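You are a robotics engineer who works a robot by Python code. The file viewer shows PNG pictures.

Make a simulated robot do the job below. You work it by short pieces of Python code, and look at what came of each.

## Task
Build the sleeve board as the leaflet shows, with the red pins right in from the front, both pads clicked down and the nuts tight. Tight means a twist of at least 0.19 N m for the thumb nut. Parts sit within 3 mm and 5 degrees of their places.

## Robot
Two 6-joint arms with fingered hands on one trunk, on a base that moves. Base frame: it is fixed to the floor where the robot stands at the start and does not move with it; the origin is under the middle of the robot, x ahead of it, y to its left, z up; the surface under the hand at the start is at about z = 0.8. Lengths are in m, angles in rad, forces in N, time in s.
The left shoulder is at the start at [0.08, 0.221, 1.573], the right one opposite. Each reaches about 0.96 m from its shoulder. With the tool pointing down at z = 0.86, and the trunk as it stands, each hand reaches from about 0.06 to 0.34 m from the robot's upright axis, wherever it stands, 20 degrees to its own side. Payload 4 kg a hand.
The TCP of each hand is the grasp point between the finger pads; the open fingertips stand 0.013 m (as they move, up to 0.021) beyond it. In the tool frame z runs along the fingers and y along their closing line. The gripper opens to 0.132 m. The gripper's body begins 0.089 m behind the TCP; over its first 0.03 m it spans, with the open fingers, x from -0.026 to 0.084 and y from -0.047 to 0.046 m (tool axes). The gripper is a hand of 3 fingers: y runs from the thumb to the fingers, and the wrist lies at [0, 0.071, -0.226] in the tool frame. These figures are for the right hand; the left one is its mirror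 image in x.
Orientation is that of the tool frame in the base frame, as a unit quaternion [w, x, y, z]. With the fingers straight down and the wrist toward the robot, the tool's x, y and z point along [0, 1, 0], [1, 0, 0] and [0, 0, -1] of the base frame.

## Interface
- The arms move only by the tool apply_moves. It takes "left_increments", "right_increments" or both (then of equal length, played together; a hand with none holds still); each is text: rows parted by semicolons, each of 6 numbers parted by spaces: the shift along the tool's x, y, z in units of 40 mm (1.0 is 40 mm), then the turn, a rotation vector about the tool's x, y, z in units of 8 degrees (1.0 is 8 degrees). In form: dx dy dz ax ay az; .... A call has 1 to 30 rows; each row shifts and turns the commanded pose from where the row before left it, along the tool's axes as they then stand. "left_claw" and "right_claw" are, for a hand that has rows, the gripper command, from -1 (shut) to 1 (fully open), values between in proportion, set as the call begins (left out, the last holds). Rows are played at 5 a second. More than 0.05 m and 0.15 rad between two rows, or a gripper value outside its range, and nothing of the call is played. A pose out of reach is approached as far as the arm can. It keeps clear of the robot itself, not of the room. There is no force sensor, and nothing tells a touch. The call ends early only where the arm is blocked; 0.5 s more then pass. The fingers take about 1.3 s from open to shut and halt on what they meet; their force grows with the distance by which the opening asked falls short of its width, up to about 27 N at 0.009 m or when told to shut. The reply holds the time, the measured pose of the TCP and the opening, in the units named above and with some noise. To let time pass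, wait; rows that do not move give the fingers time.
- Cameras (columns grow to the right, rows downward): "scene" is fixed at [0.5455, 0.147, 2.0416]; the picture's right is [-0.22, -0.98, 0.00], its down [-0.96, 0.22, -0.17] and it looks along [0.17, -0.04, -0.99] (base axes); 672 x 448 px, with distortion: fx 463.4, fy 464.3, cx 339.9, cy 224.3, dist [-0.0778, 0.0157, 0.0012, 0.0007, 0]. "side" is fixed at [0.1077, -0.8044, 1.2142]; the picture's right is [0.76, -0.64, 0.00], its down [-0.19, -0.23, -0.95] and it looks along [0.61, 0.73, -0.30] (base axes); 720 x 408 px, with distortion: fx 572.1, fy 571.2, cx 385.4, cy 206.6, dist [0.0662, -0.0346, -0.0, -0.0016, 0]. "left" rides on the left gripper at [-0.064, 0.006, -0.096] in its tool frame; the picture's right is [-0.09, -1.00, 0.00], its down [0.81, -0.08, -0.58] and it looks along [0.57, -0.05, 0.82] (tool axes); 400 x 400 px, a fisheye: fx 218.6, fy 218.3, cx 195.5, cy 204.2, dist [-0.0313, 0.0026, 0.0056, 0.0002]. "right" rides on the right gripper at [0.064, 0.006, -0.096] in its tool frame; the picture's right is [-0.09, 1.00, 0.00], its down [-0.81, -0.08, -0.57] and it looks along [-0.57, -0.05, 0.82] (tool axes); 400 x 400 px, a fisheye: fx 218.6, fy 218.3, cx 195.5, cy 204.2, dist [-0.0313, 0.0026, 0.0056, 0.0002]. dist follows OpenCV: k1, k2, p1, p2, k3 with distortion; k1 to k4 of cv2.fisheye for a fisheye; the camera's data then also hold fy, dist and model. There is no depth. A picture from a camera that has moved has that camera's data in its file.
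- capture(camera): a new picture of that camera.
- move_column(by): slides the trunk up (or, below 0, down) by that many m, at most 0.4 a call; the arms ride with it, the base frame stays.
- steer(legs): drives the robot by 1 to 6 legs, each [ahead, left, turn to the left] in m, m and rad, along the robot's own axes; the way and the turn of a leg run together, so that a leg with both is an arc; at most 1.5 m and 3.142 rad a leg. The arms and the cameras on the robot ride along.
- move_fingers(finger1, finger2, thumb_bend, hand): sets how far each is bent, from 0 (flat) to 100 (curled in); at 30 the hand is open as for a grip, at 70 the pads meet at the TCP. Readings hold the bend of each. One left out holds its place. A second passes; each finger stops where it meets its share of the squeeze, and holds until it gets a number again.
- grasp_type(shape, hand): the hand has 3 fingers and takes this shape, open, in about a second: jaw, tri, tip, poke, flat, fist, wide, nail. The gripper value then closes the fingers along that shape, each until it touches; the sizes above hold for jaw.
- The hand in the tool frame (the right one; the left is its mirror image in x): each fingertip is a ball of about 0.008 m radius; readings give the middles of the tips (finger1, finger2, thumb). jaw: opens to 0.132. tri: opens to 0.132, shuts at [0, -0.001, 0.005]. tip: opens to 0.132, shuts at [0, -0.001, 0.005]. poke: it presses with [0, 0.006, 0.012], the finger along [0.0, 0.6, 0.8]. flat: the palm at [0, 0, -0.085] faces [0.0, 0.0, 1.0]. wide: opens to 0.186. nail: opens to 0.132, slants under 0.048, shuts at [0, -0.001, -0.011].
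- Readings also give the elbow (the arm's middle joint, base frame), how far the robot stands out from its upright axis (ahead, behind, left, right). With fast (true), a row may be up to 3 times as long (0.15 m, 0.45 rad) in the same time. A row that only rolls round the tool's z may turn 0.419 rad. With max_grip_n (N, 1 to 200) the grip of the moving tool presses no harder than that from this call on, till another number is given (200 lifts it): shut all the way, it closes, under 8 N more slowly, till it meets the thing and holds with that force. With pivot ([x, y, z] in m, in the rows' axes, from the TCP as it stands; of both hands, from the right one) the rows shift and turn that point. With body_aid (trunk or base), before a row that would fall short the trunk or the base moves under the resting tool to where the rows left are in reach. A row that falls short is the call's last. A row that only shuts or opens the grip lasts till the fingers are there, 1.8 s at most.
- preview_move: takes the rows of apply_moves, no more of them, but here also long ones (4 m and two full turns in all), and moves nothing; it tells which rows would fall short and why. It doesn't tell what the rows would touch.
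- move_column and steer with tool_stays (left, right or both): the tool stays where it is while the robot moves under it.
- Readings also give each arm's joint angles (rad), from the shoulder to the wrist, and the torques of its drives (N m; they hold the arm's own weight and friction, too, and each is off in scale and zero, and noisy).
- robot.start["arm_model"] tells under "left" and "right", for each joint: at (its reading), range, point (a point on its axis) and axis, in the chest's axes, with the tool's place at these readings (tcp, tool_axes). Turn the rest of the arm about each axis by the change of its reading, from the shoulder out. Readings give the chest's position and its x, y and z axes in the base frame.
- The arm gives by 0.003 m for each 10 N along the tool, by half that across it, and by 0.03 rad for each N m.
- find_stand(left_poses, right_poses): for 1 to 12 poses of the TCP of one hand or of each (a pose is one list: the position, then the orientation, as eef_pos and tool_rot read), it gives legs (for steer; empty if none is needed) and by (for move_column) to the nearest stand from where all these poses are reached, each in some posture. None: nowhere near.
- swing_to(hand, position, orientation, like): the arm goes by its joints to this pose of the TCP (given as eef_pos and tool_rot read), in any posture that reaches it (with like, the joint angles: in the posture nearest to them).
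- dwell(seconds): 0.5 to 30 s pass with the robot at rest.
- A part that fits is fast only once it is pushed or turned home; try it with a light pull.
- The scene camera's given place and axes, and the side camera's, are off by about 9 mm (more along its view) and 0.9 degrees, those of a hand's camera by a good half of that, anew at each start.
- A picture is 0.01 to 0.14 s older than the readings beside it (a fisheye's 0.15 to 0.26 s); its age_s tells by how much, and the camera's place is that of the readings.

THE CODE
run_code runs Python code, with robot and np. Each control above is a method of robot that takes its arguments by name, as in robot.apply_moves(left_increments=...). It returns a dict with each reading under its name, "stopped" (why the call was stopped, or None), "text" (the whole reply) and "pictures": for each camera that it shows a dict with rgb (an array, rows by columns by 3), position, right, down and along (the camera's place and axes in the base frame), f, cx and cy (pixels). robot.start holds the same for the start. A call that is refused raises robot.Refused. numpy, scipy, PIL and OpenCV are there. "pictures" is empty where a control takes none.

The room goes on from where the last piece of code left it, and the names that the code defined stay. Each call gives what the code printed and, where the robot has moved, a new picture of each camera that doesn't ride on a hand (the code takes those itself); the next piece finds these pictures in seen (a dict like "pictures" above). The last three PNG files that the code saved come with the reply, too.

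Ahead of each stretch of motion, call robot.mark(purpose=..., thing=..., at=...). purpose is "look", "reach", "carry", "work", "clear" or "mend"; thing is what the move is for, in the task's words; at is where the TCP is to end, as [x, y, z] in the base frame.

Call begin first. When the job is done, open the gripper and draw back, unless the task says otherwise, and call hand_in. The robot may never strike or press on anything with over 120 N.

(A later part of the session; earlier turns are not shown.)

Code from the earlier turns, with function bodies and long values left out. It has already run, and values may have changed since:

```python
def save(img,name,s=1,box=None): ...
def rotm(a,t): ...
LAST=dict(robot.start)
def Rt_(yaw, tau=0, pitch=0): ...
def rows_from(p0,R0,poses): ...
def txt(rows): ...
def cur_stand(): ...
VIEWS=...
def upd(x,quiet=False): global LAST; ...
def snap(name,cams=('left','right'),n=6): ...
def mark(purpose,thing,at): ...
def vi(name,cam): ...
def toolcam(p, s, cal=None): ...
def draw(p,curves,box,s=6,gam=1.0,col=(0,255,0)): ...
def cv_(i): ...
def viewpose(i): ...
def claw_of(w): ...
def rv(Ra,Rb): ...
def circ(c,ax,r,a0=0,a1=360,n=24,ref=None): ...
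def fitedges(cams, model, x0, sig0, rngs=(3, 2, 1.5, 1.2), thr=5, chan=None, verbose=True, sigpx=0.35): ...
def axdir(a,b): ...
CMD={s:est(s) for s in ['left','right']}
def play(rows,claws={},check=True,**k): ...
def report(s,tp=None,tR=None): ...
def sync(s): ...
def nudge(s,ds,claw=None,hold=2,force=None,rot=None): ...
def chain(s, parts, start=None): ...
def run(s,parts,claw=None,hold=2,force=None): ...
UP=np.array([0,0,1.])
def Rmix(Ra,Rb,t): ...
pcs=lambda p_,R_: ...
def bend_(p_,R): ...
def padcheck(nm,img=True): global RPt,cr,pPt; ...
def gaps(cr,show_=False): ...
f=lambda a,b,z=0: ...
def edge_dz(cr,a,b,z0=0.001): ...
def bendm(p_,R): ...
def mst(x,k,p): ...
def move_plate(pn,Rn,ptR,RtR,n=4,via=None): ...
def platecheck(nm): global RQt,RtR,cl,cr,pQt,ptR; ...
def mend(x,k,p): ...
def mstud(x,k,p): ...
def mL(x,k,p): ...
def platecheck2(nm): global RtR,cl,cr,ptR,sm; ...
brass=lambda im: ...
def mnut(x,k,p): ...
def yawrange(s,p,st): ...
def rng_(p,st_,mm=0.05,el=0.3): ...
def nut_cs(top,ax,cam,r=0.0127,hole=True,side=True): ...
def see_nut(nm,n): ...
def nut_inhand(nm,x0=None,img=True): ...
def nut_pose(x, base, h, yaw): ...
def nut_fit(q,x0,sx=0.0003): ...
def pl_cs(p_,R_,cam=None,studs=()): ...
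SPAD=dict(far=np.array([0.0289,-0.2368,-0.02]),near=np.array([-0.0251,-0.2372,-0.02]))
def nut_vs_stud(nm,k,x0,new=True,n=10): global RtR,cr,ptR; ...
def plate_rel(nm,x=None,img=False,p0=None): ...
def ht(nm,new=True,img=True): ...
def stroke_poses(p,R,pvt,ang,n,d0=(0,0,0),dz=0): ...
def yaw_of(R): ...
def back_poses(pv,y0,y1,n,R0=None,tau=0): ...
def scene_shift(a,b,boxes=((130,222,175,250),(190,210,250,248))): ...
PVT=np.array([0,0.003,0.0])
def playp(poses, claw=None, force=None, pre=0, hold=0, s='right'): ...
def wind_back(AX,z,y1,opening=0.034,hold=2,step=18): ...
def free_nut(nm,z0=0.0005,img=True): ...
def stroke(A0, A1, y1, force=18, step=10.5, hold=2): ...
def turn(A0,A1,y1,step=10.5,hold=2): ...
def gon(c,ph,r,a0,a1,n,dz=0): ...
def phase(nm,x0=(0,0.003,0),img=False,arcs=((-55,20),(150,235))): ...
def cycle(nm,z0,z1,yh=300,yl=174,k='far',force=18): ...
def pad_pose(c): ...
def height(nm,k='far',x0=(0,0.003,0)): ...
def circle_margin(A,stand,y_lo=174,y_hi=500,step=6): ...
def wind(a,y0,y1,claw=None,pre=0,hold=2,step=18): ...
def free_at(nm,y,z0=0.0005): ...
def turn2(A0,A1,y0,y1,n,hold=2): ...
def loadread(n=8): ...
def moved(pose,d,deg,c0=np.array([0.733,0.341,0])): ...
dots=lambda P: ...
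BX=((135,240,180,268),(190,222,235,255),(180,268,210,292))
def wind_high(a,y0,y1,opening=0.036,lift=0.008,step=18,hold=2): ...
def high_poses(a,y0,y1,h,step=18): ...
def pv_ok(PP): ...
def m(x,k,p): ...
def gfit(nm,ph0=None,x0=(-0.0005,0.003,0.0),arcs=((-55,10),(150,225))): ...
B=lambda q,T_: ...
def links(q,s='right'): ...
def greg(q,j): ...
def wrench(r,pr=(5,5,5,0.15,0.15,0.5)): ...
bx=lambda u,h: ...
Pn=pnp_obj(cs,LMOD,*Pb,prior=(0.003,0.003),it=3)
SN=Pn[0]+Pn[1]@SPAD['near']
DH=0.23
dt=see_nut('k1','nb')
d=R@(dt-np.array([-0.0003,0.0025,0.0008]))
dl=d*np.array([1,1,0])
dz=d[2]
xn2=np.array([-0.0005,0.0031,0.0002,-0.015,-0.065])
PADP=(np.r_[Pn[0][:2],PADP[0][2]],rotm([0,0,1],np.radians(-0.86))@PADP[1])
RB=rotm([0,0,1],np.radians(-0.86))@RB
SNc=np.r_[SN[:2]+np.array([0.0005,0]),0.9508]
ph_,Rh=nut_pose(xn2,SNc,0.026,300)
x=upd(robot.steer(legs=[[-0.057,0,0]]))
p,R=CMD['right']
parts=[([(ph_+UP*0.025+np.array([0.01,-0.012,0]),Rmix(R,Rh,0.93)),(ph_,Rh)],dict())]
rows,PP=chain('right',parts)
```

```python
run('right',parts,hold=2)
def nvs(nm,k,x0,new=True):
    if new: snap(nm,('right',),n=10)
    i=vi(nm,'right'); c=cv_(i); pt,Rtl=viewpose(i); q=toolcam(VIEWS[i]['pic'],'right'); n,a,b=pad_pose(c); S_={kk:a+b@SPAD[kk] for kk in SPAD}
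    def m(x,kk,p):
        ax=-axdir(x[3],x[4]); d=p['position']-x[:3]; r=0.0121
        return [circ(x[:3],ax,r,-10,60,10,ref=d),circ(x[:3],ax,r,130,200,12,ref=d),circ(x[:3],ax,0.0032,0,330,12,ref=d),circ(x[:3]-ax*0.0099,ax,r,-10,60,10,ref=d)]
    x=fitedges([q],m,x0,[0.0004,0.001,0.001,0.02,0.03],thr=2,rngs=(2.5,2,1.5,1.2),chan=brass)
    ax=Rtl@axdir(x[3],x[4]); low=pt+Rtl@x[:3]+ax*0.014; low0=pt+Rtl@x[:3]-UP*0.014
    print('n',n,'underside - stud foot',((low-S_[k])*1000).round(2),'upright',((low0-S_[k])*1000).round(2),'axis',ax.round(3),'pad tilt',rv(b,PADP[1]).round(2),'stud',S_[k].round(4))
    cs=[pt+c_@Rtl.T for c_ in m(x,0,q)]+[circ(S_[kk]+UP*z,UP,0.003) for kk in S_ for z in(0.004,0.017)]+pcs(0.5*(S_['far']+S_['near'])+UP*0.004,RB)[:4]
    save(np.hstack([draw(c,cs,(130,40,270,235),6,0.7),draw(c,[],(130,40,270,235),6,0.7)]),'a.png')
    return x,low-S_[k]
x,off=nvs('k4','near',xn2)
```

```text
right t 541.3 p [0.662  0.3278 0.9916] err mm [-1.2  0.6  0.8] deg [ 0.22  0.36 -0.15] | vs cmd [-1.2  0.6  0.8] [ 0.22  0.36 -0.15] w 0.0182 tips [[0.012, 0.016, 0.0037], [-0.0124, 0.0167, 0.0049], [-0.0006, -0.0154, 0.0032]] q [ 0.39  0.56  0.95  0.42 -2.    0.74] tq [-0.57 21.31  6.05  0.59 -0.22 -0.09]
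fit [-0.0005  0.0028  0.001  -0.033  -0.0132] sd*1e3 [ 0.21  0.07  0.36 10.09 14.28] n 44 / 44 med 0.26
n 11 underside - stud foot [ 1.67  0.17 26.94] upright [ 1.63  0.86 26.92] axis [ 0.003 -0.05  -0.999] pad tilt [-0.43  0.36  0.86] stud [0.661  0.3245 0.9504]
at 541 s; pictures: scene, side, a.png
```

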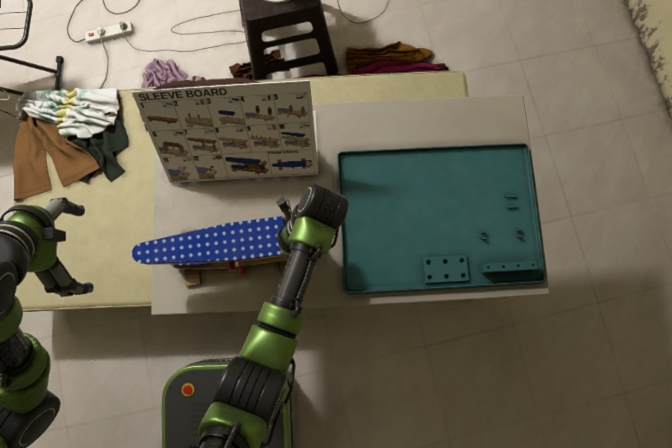

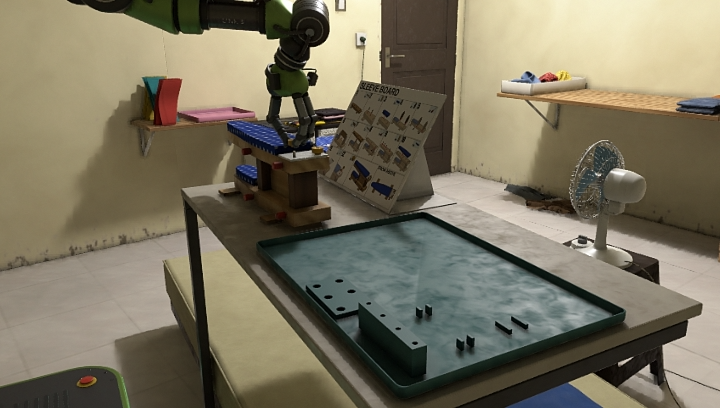

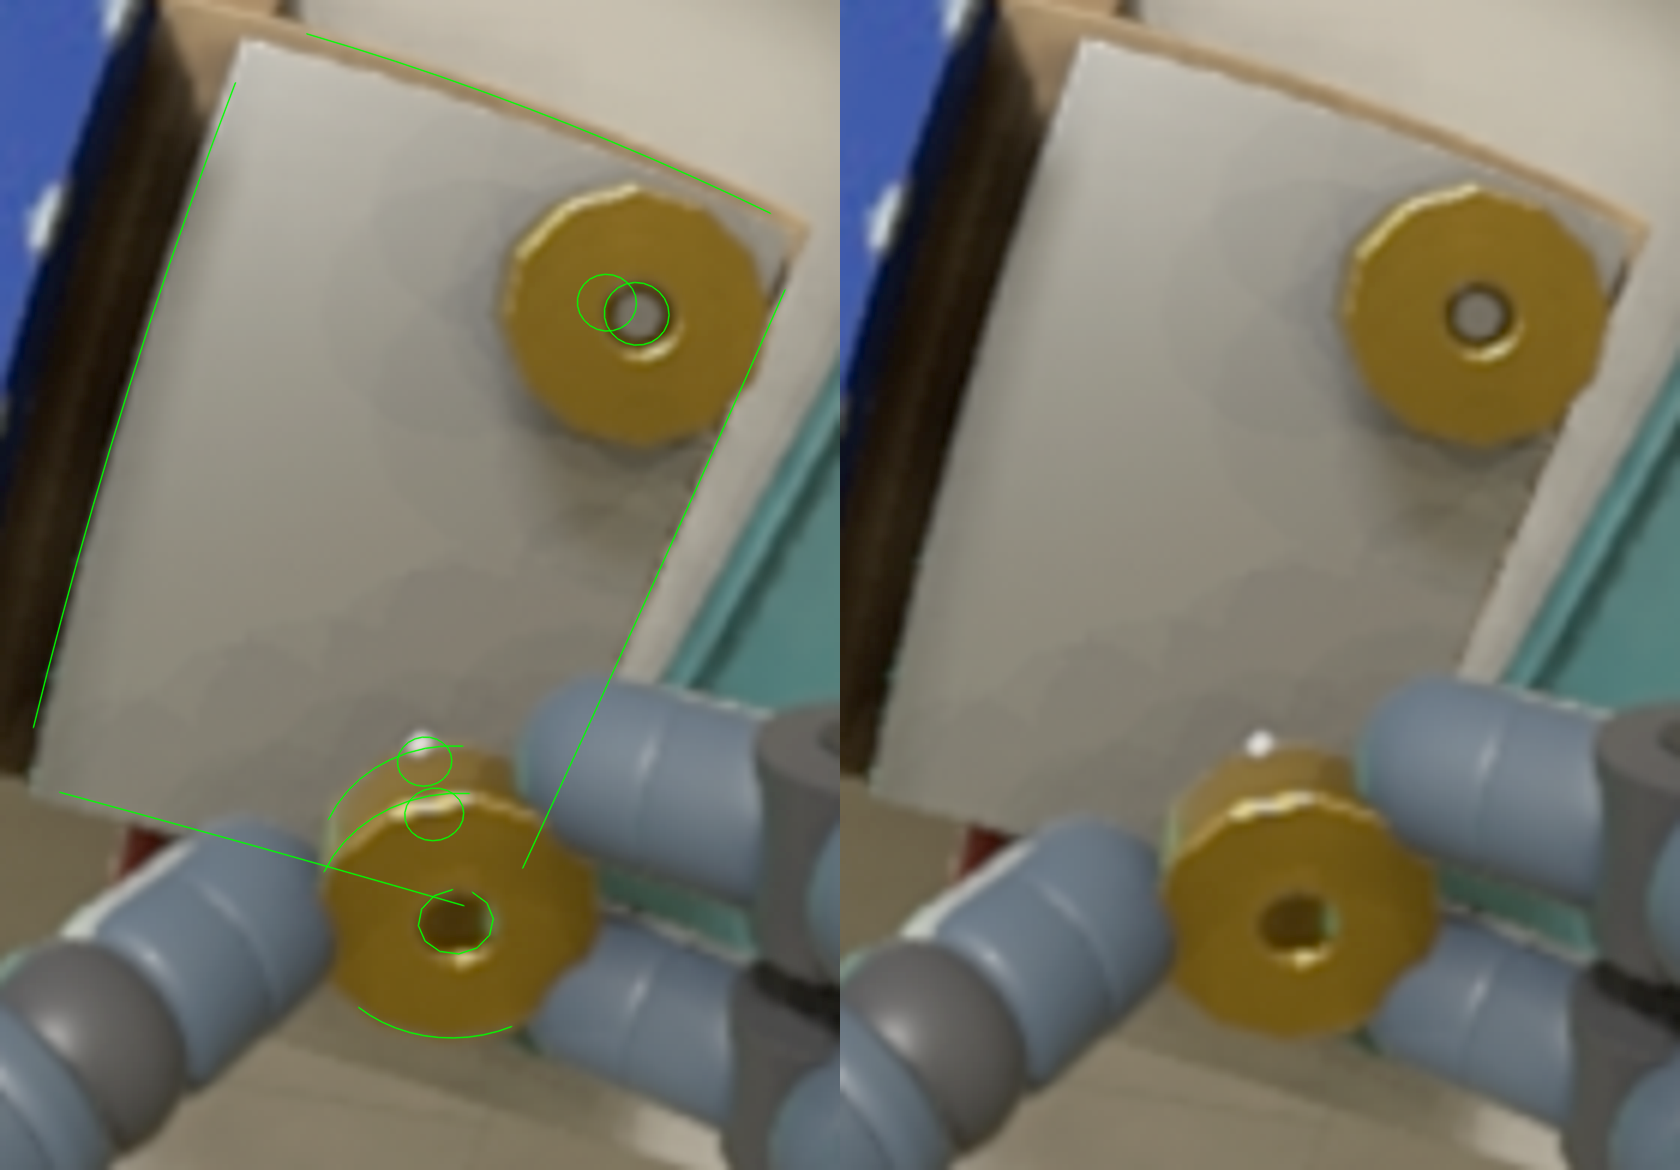

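```python
nudge('right',[(-0.001,-0.0004,-0.004),(-0.0005,-0.0002,-0.004)],hold=2)
x,off=nvs('k5','near',xn2)
```

```text
right t 542.4 p [0.6615 0.3259 0.983 ]  | vs cmd [-0.2 -0.7  0.2] [ 0.17  0.28 -0.3 ] w 0.0181 tips [[0.012, 0.016, 0.0037], [-0.0124, 0.0149, 0.0041], [-0.0006, -0.0154, 0.0032]] q [ 0.39  0.56  0.92  0.42 -1.97  0.72] tq [-0.25 21.92  5.69  0.64 -0.26 -0.09]
fit [-0.0003  0.0027  0.0008 -0.0421 -0.0108] sd*1e3 [ 0.2   0.07  0.35 10.95 14.98] n 43 / 44 med 0.25
n 8 underside - stud foot [-0.31  0.07 17.05] upright [-0.3   0.88 17.03] axis [-0.001 -0.058 -0.998] pad tilt [-0.29  0.23  0.31] stud [0.6624 0.3221 0.9514]
at 542 s; pictures: scene, side, a.png
```

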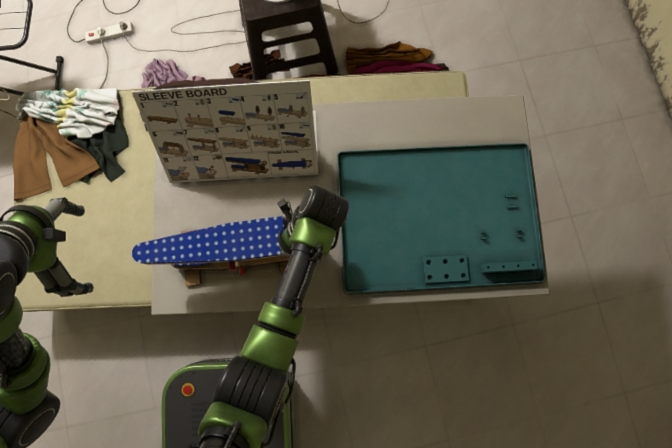

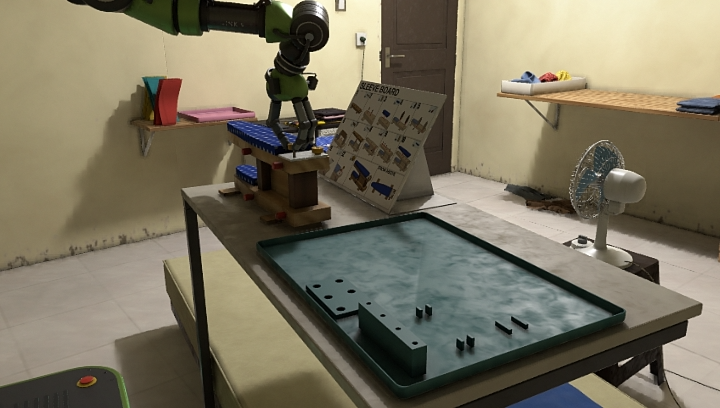

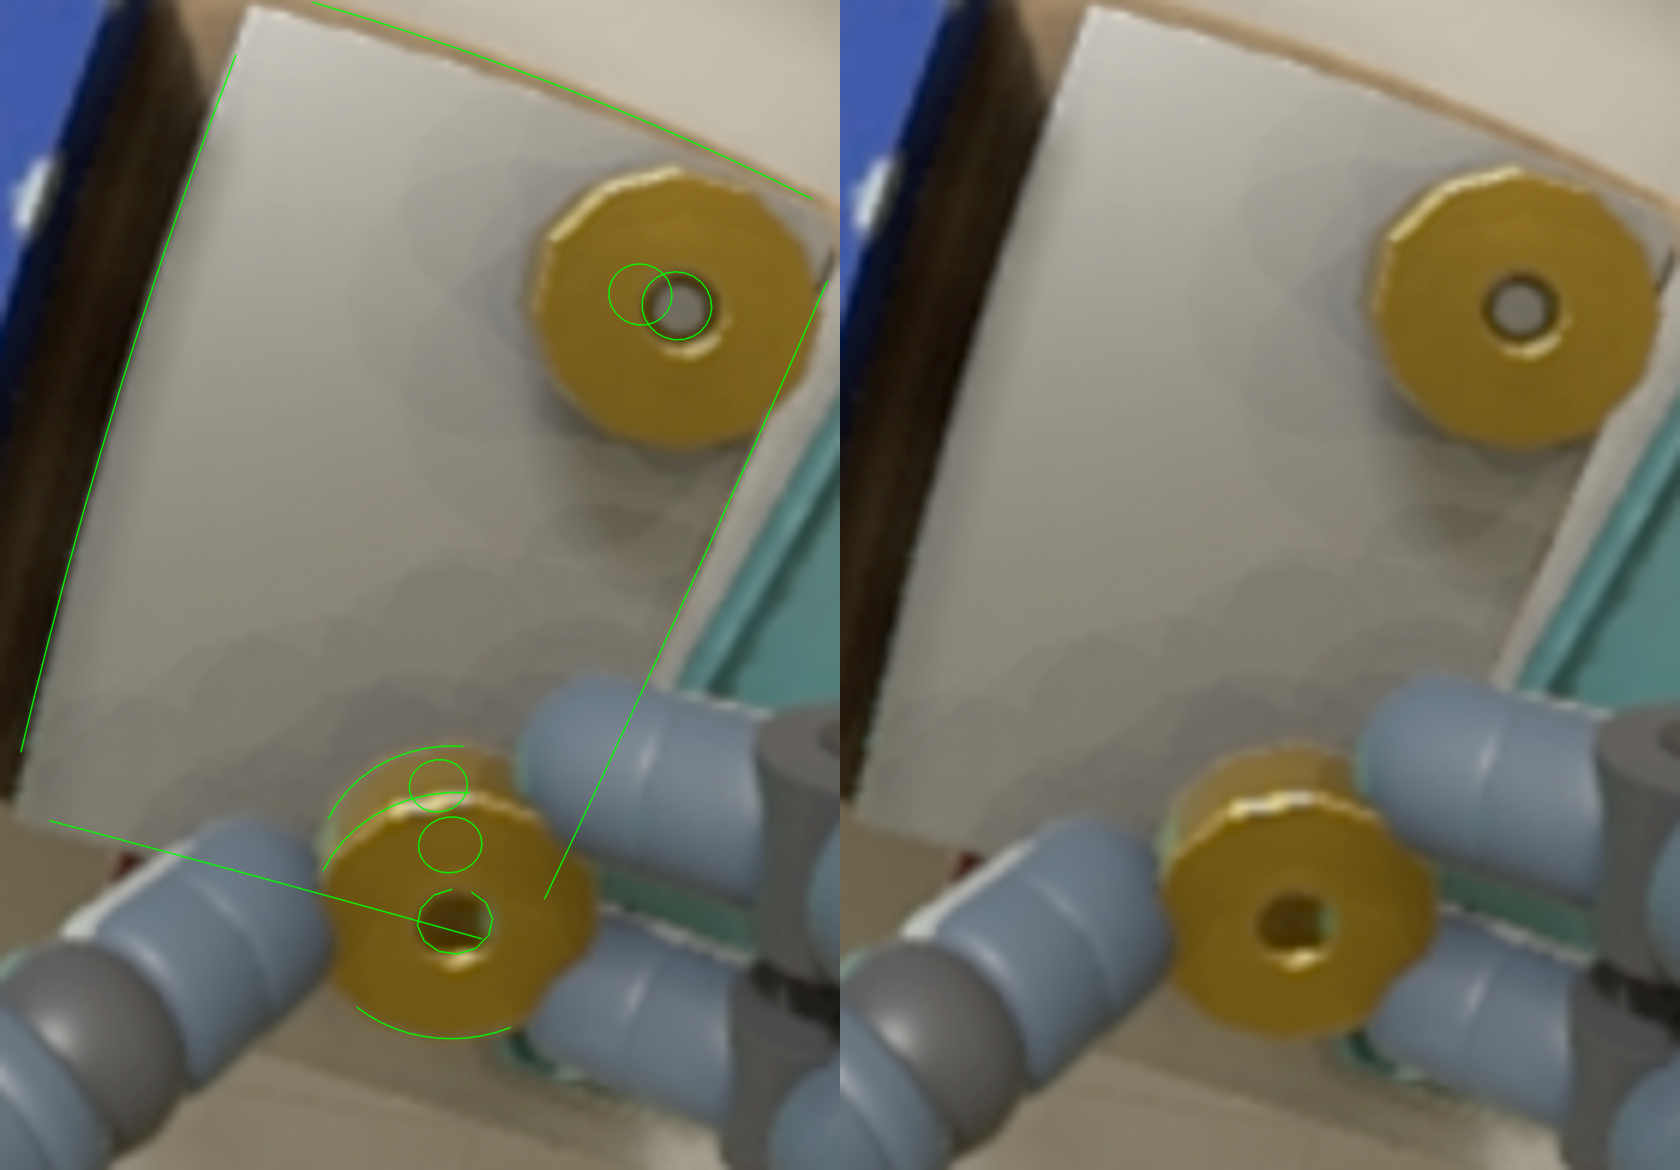

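```python
mark('work','thumb nut',CMD['right'][0]-UP*0.0105)
nudge('right',[(0.0002,-0.0004,-0.0015),(0,0,-0.0015),(0,0,-0.0015)],hold=2)
x,off=nvs('k6','near',xn2); print(wrench(LAST))
```

```text
right t 543.5 p [0.661  0.3258 0.9786]  | vs cmd [-0.9 -0.3  0.3] [ 0.21  0.27 -0.28] w 0.0181 tips [[0.012, 0.016, 0.0037], [-0.0124, 0.0149, 0.0041], [-0.0006, -0.0154, 0.0032]] q [ 0.39  0.57  0.9   0.41 -1.96  0.71] tq [-0.09 21.22  6.1   0.76 -0.35 -0.07]
fit [-0.0002  0.0027  0.0007 -0.0482 -0.0194] sd*1e3 [ 0.2   0.08  0.35 11.11 14.84] n 42 / 44 med 0.30
n 8 underside - stud foot [-0.4  -0.22 12.56] upright [-0.25  0.51 12.54] axis [-0.01  -0.052 -0.999] pad tilt [-0.2   0.25  0.35] stud [0.6623 0.3234 0.9513]
F [-0.7 -0.   1.2]  tilt [ 0.01 -0.06]  clockwise twist -0.02 +- 0.05
at 544 s; pictures: scene, side, a.png
```

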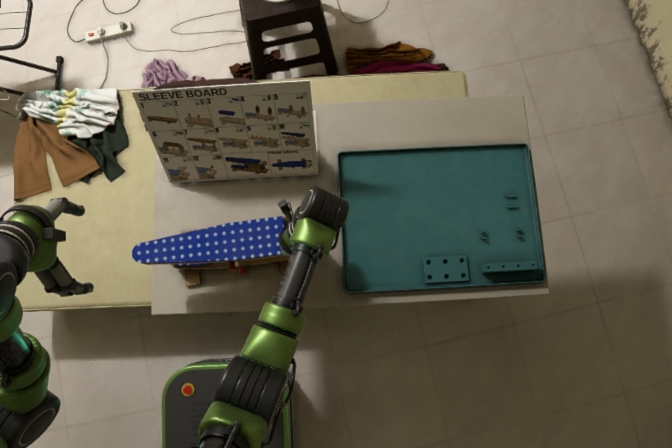

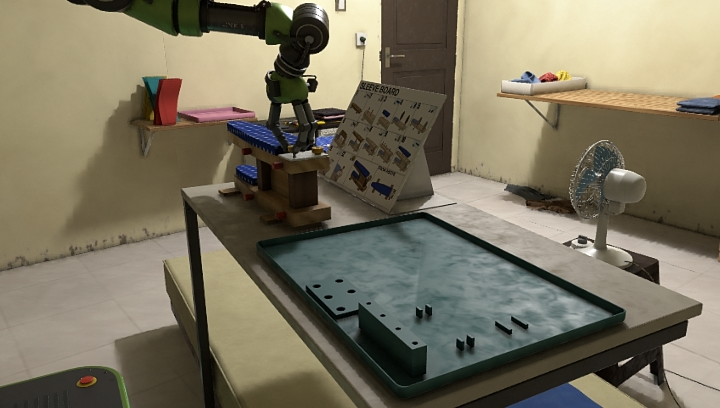

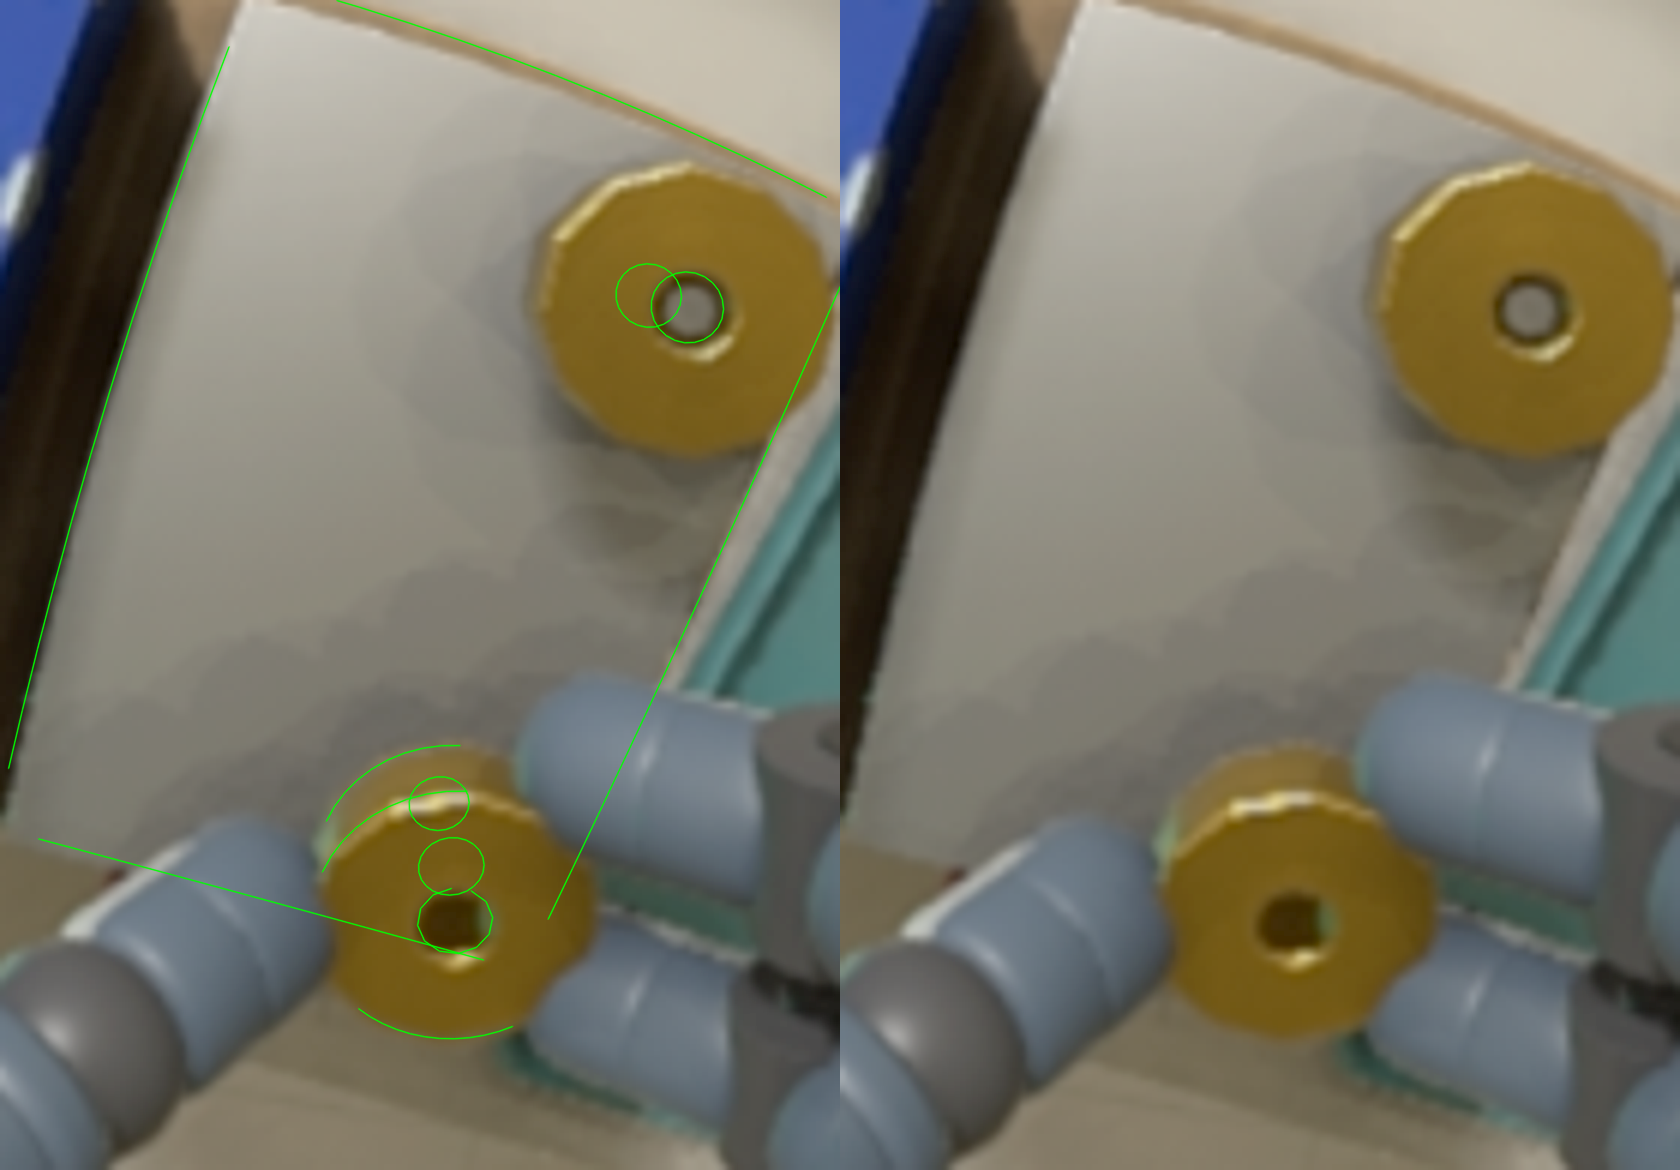

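```python
nudge('right',[(0,0,-0.0025),(0,0,-0.0025),(0,0,-0.002)],hold=2)
x,off=nvs('k7','near',xn2); print(wrench(LAST))
p,R=CMD['right']; pvt=np.array([-0.0005,0.0029,0.0005])
for ang in (120,126,130):
    PP=stroke_poses(p,R,pvt,ang,16); print(ang,robot.preview_move(right_increments=txt(rows_from(p,R,PP)))['text'].split('\n')[0][:150])
print(p+R@pvt)
```

```text
right t 544.6 p [0.6615 0.3264 0.9725]  | vs cmd [-0.4  0.2  1.1] [ 0.18  0.33 -0.28] w 0.0186 tips [[0.012, 0.016, 0.0037], [-0.0124, 0.0149, 0.0041], [-0.0006, -0.0154, 0.0032]] q [ 0.39  0.58  0.87  0.41 -1.94  0.7 ] tq [-1.74 20.96  4.7   1.18 -0.11 -0.29]
fit [-0.0003  0.0031  0.0003 -0.0585 -0.0286] sd*1e3 [ 0.19  0.07  0.33  9.55 13.88] n 44 / 44 med 0.24
n 8 underside - stud foot [-0.54 -0.88  6.94] upright [-0.17 -0.18  6.91] axis [-0.026 -0.05  -0.998] pad tilt [-0.21  0.29  0.42] stud [0.6623 0.3242 0.9525]
F [ 1.3  2.2 -2.3]  tilt [-0.04  0.09]  clockwise twist -0.09 +- 0.05
120 every row is in reach
126 every row is in reach
130 every row is in reach
[0.6629 0.3234 0.971 ]
at 545 s; pictures: scene, side, a.png
```

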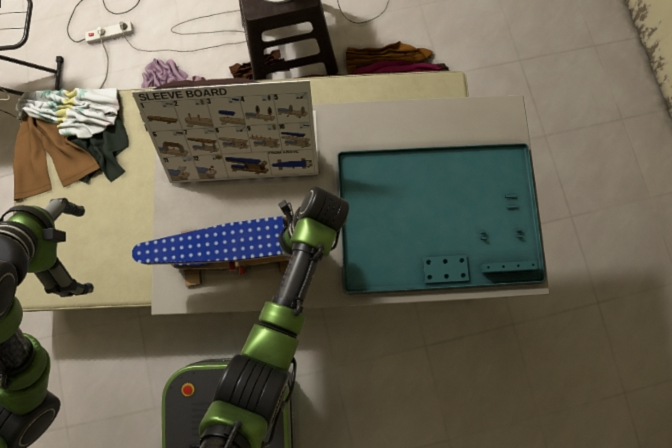

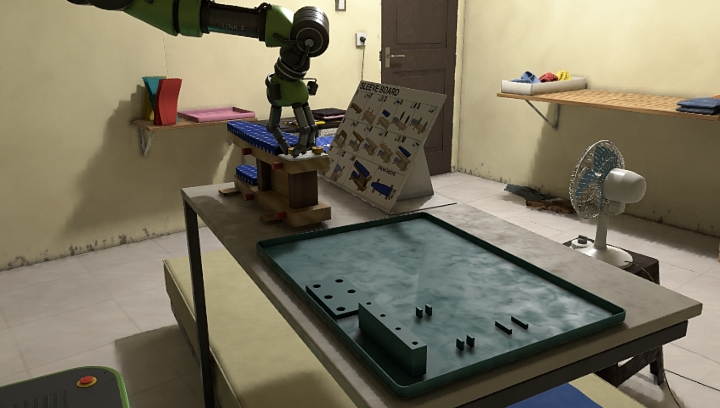

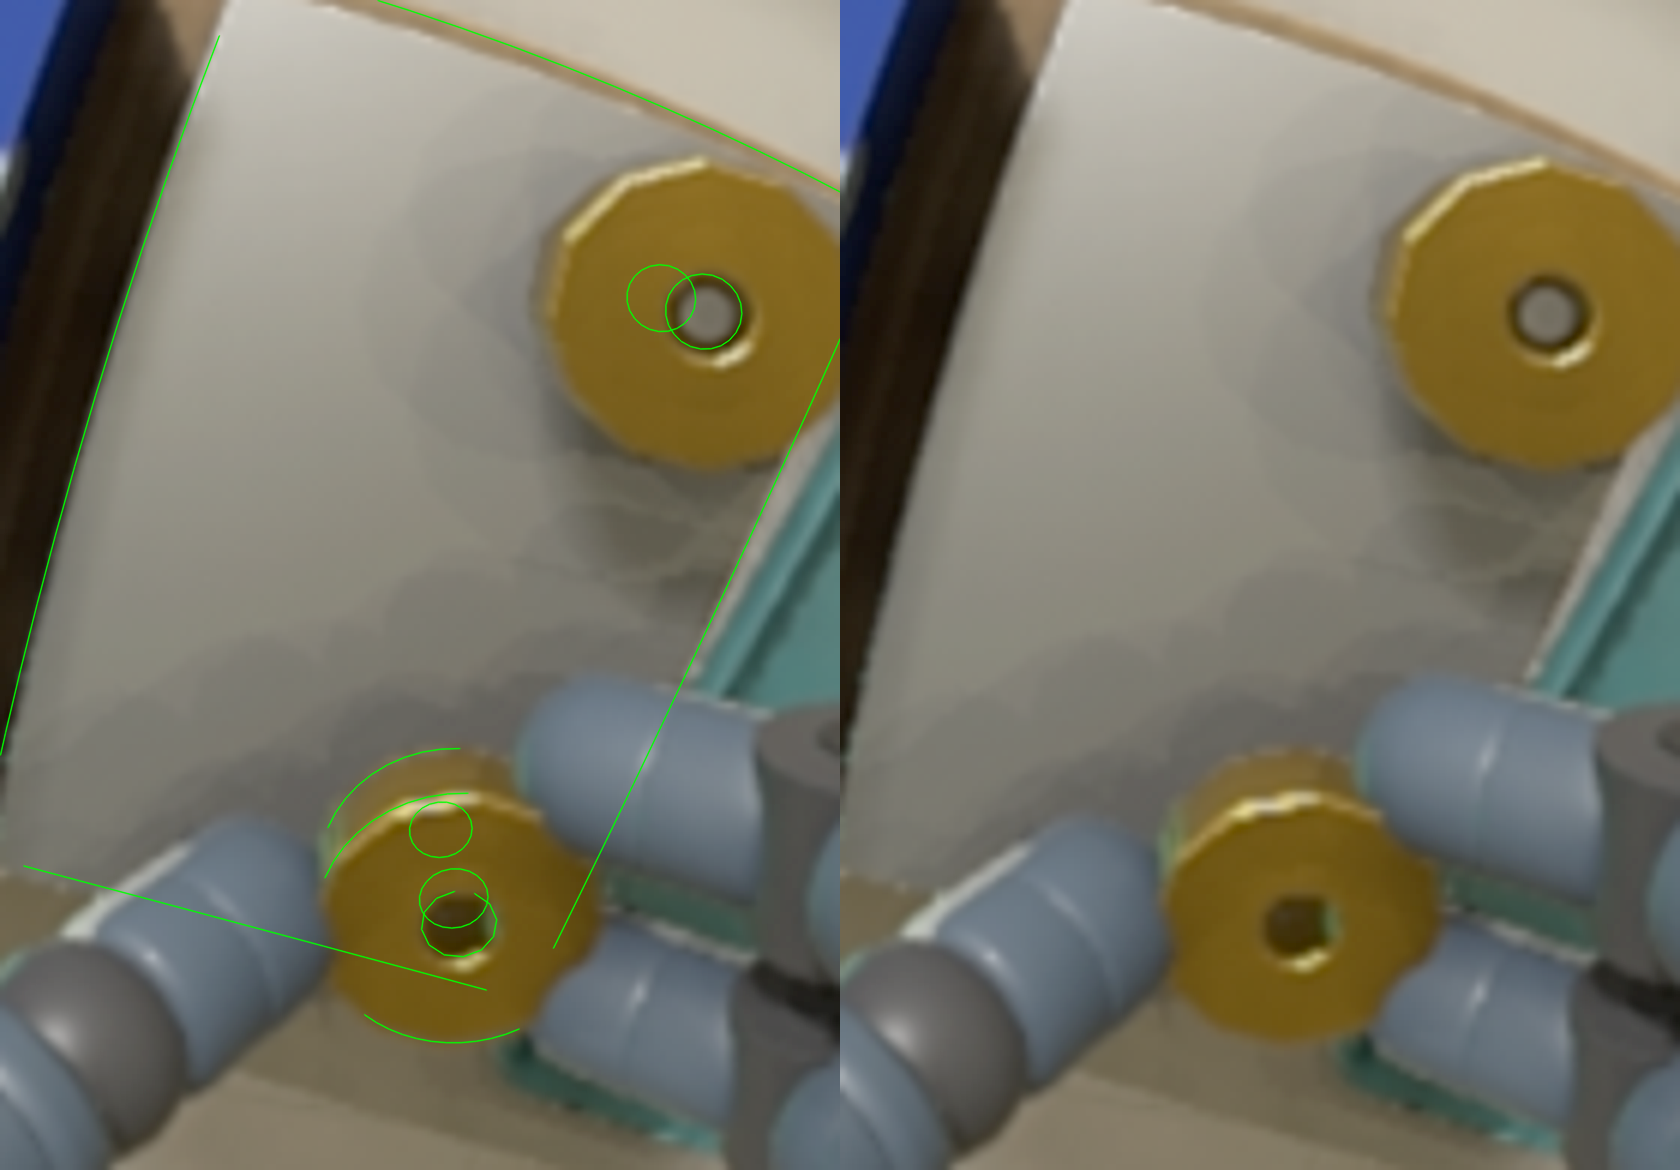

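```python
snap('s_k7',('scene',),n=8)
PP=stroke_poses(p,R,pvt,128,16,(-0.0002,-0.0006,0),-0.0004)
mark('work','thumb nut',PP[-1][0])
x=play({'right':np.r_[rows_from(p,R,PP),np.zeros((2,6))]}); report('right'); print(wrench(LAST))
snap('k8',('right',),n=10); height('k8','near')
save(np.hstack([phase(e)[1] for e in('k7','k8')]),'b.png')
snap('s_k8',('scene',),n=8); scene_shift('s_k7','s_k8',boxes=BX)
p,R=CMD['right']; print(p+R@pvt,yaw_of(R))
```

```text
right t 548.3 p [0.6663 0.3241 0.973 ]  | vs cmd [0.7 2.2 2.1] [ 0.01 -0.02  0.05] w 0.0186 tips [[0.012, 0.016, 0.0037], [-0.0125, 0.0161, 0.0049], [-0.0006, -0.0154, 0.0032]] q [ 0.34  0.27  1.35  0.13 -0.99  2.89] tq [ 0.07 16.98  6.24  0.07  0.64 -0.16]
F [ 0.3 -1.  -1.8]  tilt [-0.12  0.01]  clockwise twist 0.08 +- 0.06
k8 n 27 top - stud foot [ 0.28  0.69 19.89] on the axis: underside over plate 2.38
k7 centre [-0.4  3.  -0.4] phase 9.5 amp 0.11 rms 0.06
k8 centre [-1.3  3.   0.5] phase 9.7 amp 0.18 rms 0.10
shift px [0.01 0.03] cc 0.999
shift px [0. 0.] cc 1.000
shift px [0.01 0.01] cc 1.000
[0.6627 0.3228 0.9706] 171.97210244974363
at 548 s; pictures: scene, side, b.png
```

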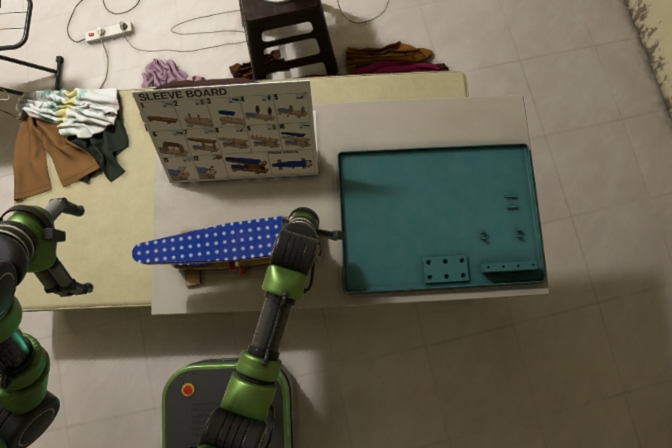

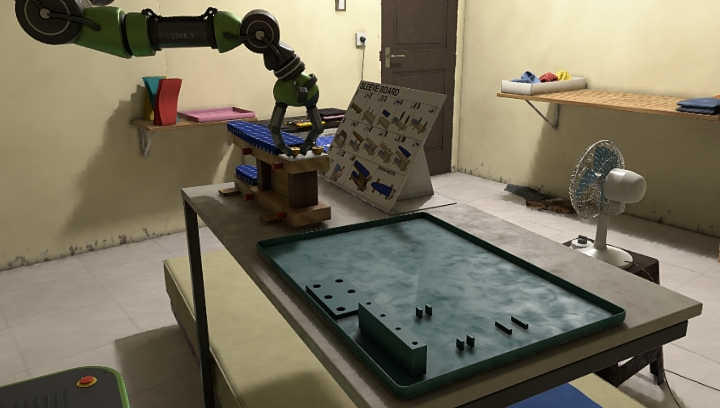

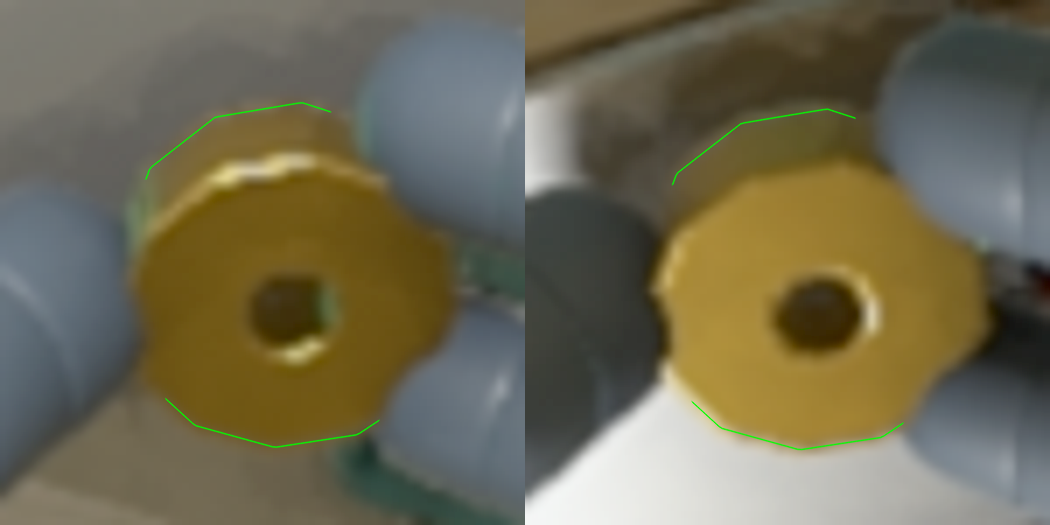

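```python
YL,YH=172,511
def back(nm,a,y1=YH,opening=0.032,lift=0.005):
    p,R=CMD['right']; y0=yaw_of(R); a=np.array(a,float); h=a+UP*lift
    mark('reach','thumb nut',a-Rt_(y1)@PVT)
    playp(high_poses(a,y0,y1,h),claw=claw_of(opening),pre=1,hold=2)
    xf=free_nut(nm,z0=0.001); p,R=CMD['right']; print('nut',(p+R@xf[:3]).round(4),wrench(LAST))
    snap('s_'+nm,('scene',),n=8); scene_shift('s_k7','s_'+nm,boxes=BX); return xf
a=np.array([0.6627,0.3231,0.9718])
print(pv_ok(high_poses(a,172,YH,a+UP*0.005)))
xf=back('k9',a)
```

```text
every row is in reach
right t 554.5 p [0.6657 0.3228 0.9736]  | vs cmd [0.4 1.2 1.8] [-0.06 -0.05 -0.01] w 0.031 tips [[0.0125, 0.0244, 0.0054], [-0.0123, 0.0236, 0.0053], [-0.0007, -0.025, 0.0035]] q [ 0.3   0.22  1.4  -0.16 -0.93 -2.89] tq [ 0.   15.99  7.07  0.26  0.57 -0.03]
fit [-0.0008  0.0032  0.0018 -0.004   0.0062] sd*1e3 [0.2  0.07 0.33 6.75 8.12] n 48 / 48 med 0.21
nut [0.6629 0.3239 0.97  ] F [-1.2  0.   0.9]  tilt [ 0.07 -0.18]  clockwise twist -0.00 +- 0.07
shift px [0.02 0.05] cc 0.999
shift px [0. 0.] cc 1.000
shift px [0.01 0.01] cc 1.000
at 555 s; pictures: scene, side, a.png
```

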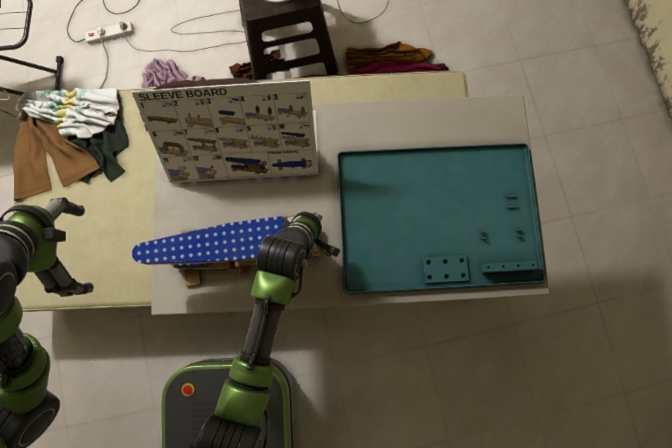

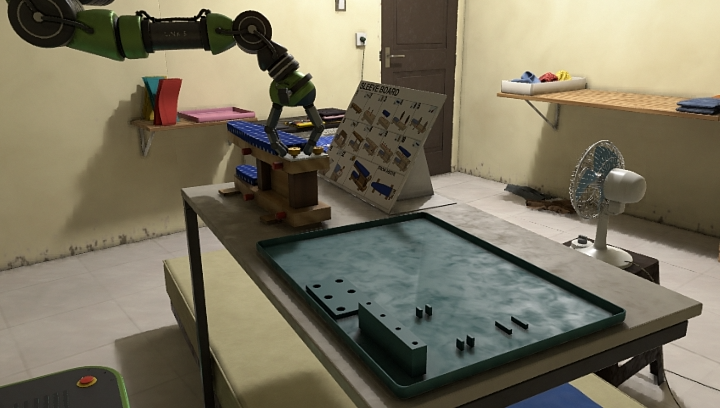

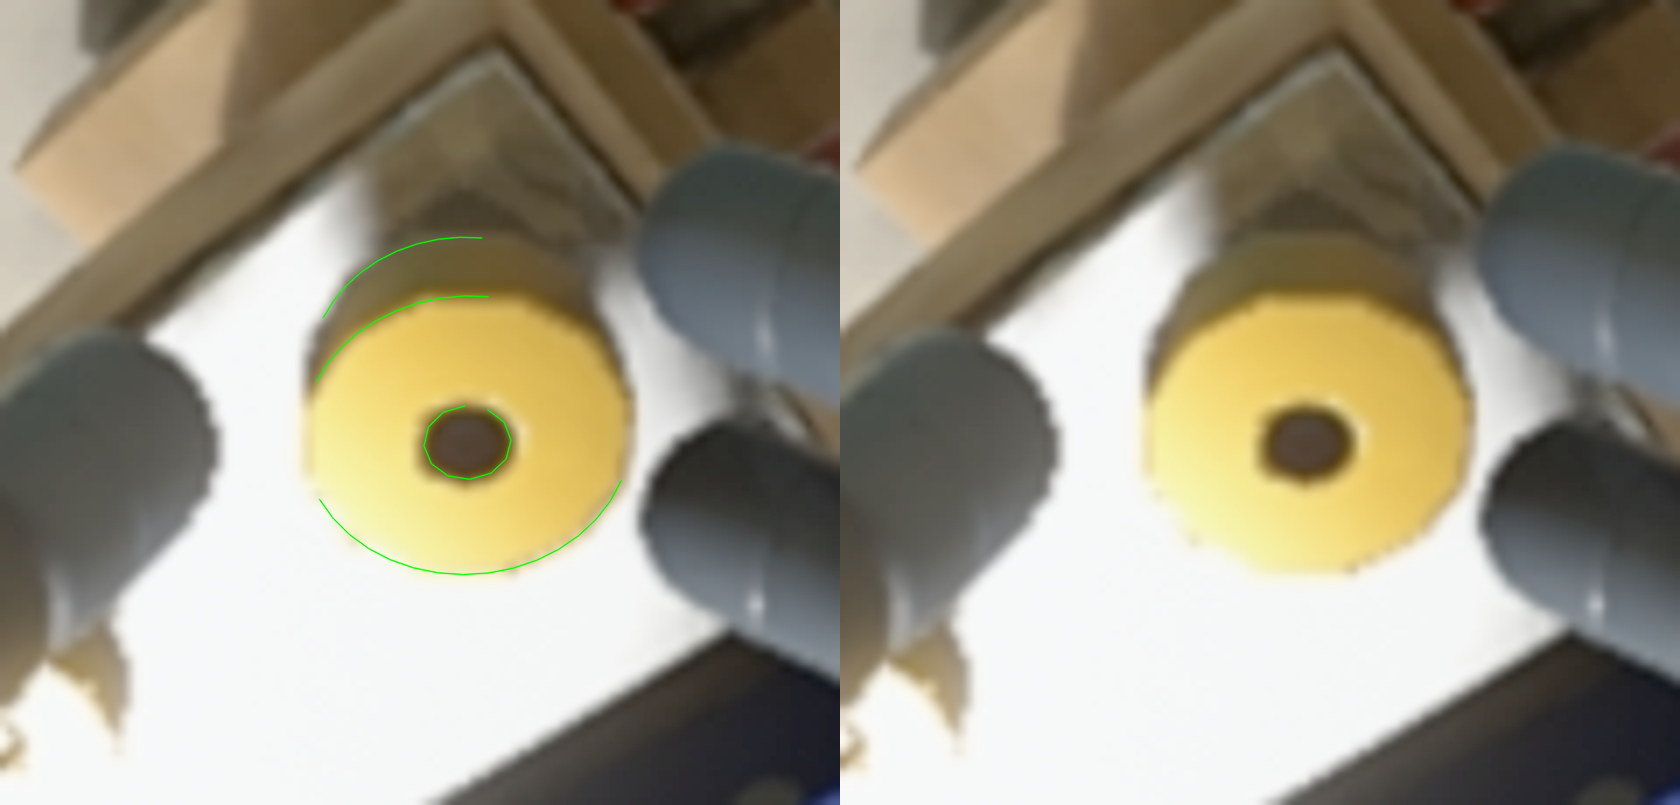

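```python
def long_stroke(nm,xf,y1=YL,force=14,n=28,sag=0.0008,dz0=0.0):
    p,R=CMD['right']; y0=yaw_of(R); y0+=360*(y0<171); a=p+R@PVT
    A0=a+0.7*(R@np.array([xf[0]+0.001,xf[1]-0.003,0]))+UP*dz0; drop=(y0-y1)/360*0.001
    mark('work','thumb nut',A0-UP*(sag+drop)-Rt_(y1)@PVT)
    playp([(A0,R)],claw=claw_of(0.006),force=force,hold=2); snap(nm+'a',('right',),n=6)
    playp([(A0-UP*(sag*min(1,k/2)+drop*k/n),Rt_(y0+(y1-y0)*k/n)) for k in range(1,n+1)],hold=1); print(wrench(LAST))
    snap(nm+'b',('right',),n=8); save(np.hstack([phase(nm+e)[1] for e in 'ab']),'b.png')
    try: height(nm+'b','near')
    except Exception as e: print('no height')
    snap('s_'+nm,('scene',),n=8); scene_shift('s_k7','s_'+nm,boxes=BX); return A0
A0=long_stroke('k10',xf,dz0=-0.0004)
```

```text
right t 555.9 p [0.6657 0.3231 0.9711]  | vs cmd [ 0.6  1.5 -0.3] [ 0.01 -0.01 -0.19] w 0.0188 tips [[0.0124, 0.0167, 0.0053], [-0.0118, 0.0164, 0.004], [0.0, -0.0151, 0.0028]] q [ 0.3   0.22  1.39 -0.17 -0.93 -2.88] tq [-0.25 16.94  6.75  0.36  0.56 -0.1 ]
right t 562.7 p [0.6657 0.3235 0.9717]  | vs cmd [0.2 0.9 2. ] [-0.09 -0.07  0.01] w 0.0169 tips [[0.0123, 0.0146, 0.005], [-0.0121, 0.0151, 0.0044], [0.0, -0.0151, 0.0028]] q [ 0.35  0.22  1.39  0.17 -0.93  2.87] tq [ 0.3  17.23  7.41  0.48  0.59 -0.13]
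F [-1.  -0.7  1.6]  tilt [ 0.17 -0.12]  clockwise twist -0.12 +- 0.07
k10a centre [-0.1  3.4 -1.8] phase 17.7 amp 0.11 rms 0.14
k10b centre [-0.7  3.3 -0.2] phase 12.2 amp 0.15 rms 0.07
k10b n 24 top - stud foot [ 0.41  1.12 18.31] on the axis: underside over plate 1.53
shift px [0.11 0.06] cc 0.999
shift px [ 0.08 -0.  ] cc 1.000
shift px [0.01 0.  ] cc 1.000
at 563 s; pictures: scene, side, b.png
```

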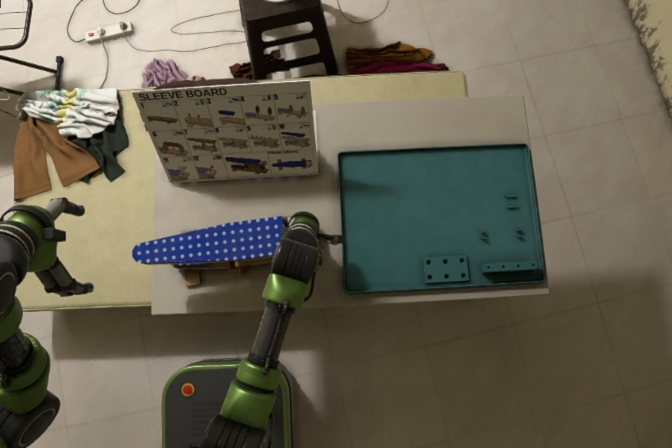

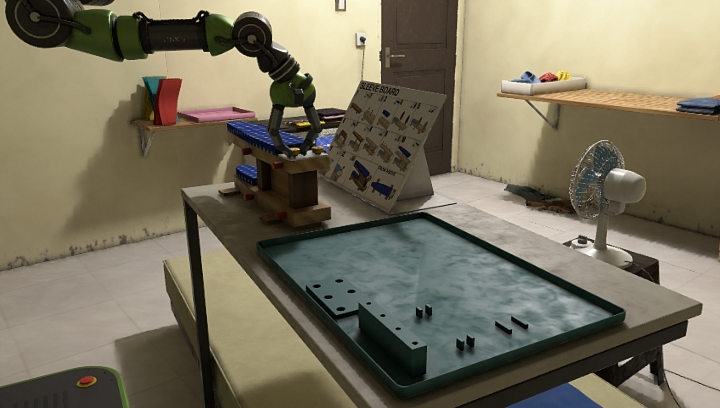

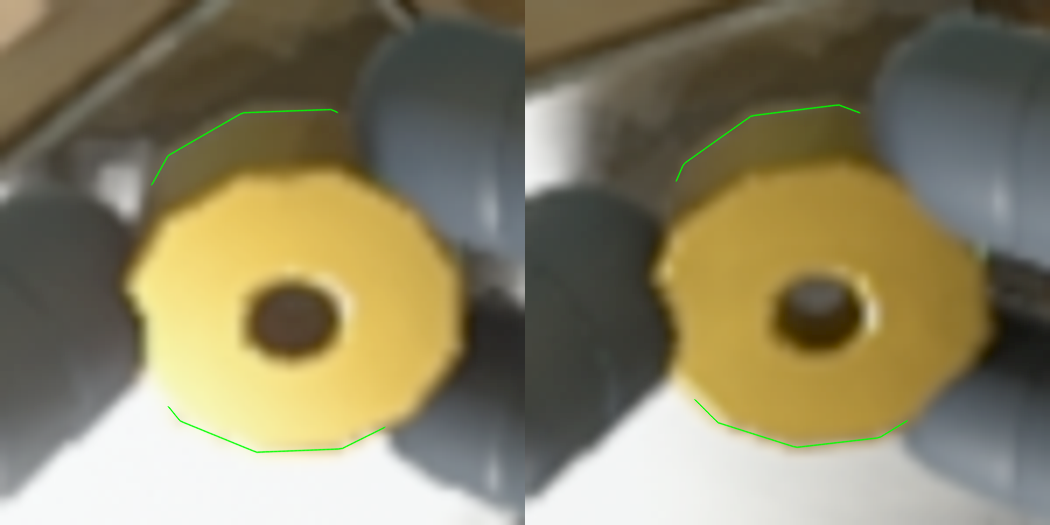

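```python
def ok(xf): return abs(xf[0]+0.001)<0.0025 and abs(xf[1]-0.003)<0.002 and -0.001<xf[2]<0.0035
a=np.r_[A0[:2],0.9705]; xf=back('k11',a)
if ok(xf): A0=long_stroke('k12',xf,dz0=-0.5*(xf[2]-0.001))
```

```text
right t 569.0 p [0.6647 0.3222 0.9733]  | vs cmd [-0.4  0.6  2.8] [ 0.07  0.18 -0.19] w 0.0336 tips [[0.0113, 0.0242, 0.0052], [-0.0121, 0.0244, 0.0049], [-0.0007, -0.0254, 0.0044]] q [ 0.3   0.23  1.4  -0.17 -0.94 -2.88] tq [ 0.12 16.11  6.86  0.31  0.61 -0.06]
fit [-0.0006  0.0033  0.0039 -0.0042  0.0093] sd*1e3 [0.19 0.07 0.33 6.84 8.18] n 47 / 48 med 0.20
nut [0.6625 0.3237 0.9666] F [-0.8 -0.3  0.2]  tilt [ 0.15 -0.17]  clockwise twist -0.08 +- 0.07
shift px [ 0.09 -0.11] cc 0.998
shift px [ 0.1  -0.04] cc 1.000
shift px [0.02 0.02] cc 1.000
at 569 s; pictures: scene, side, a.png
```

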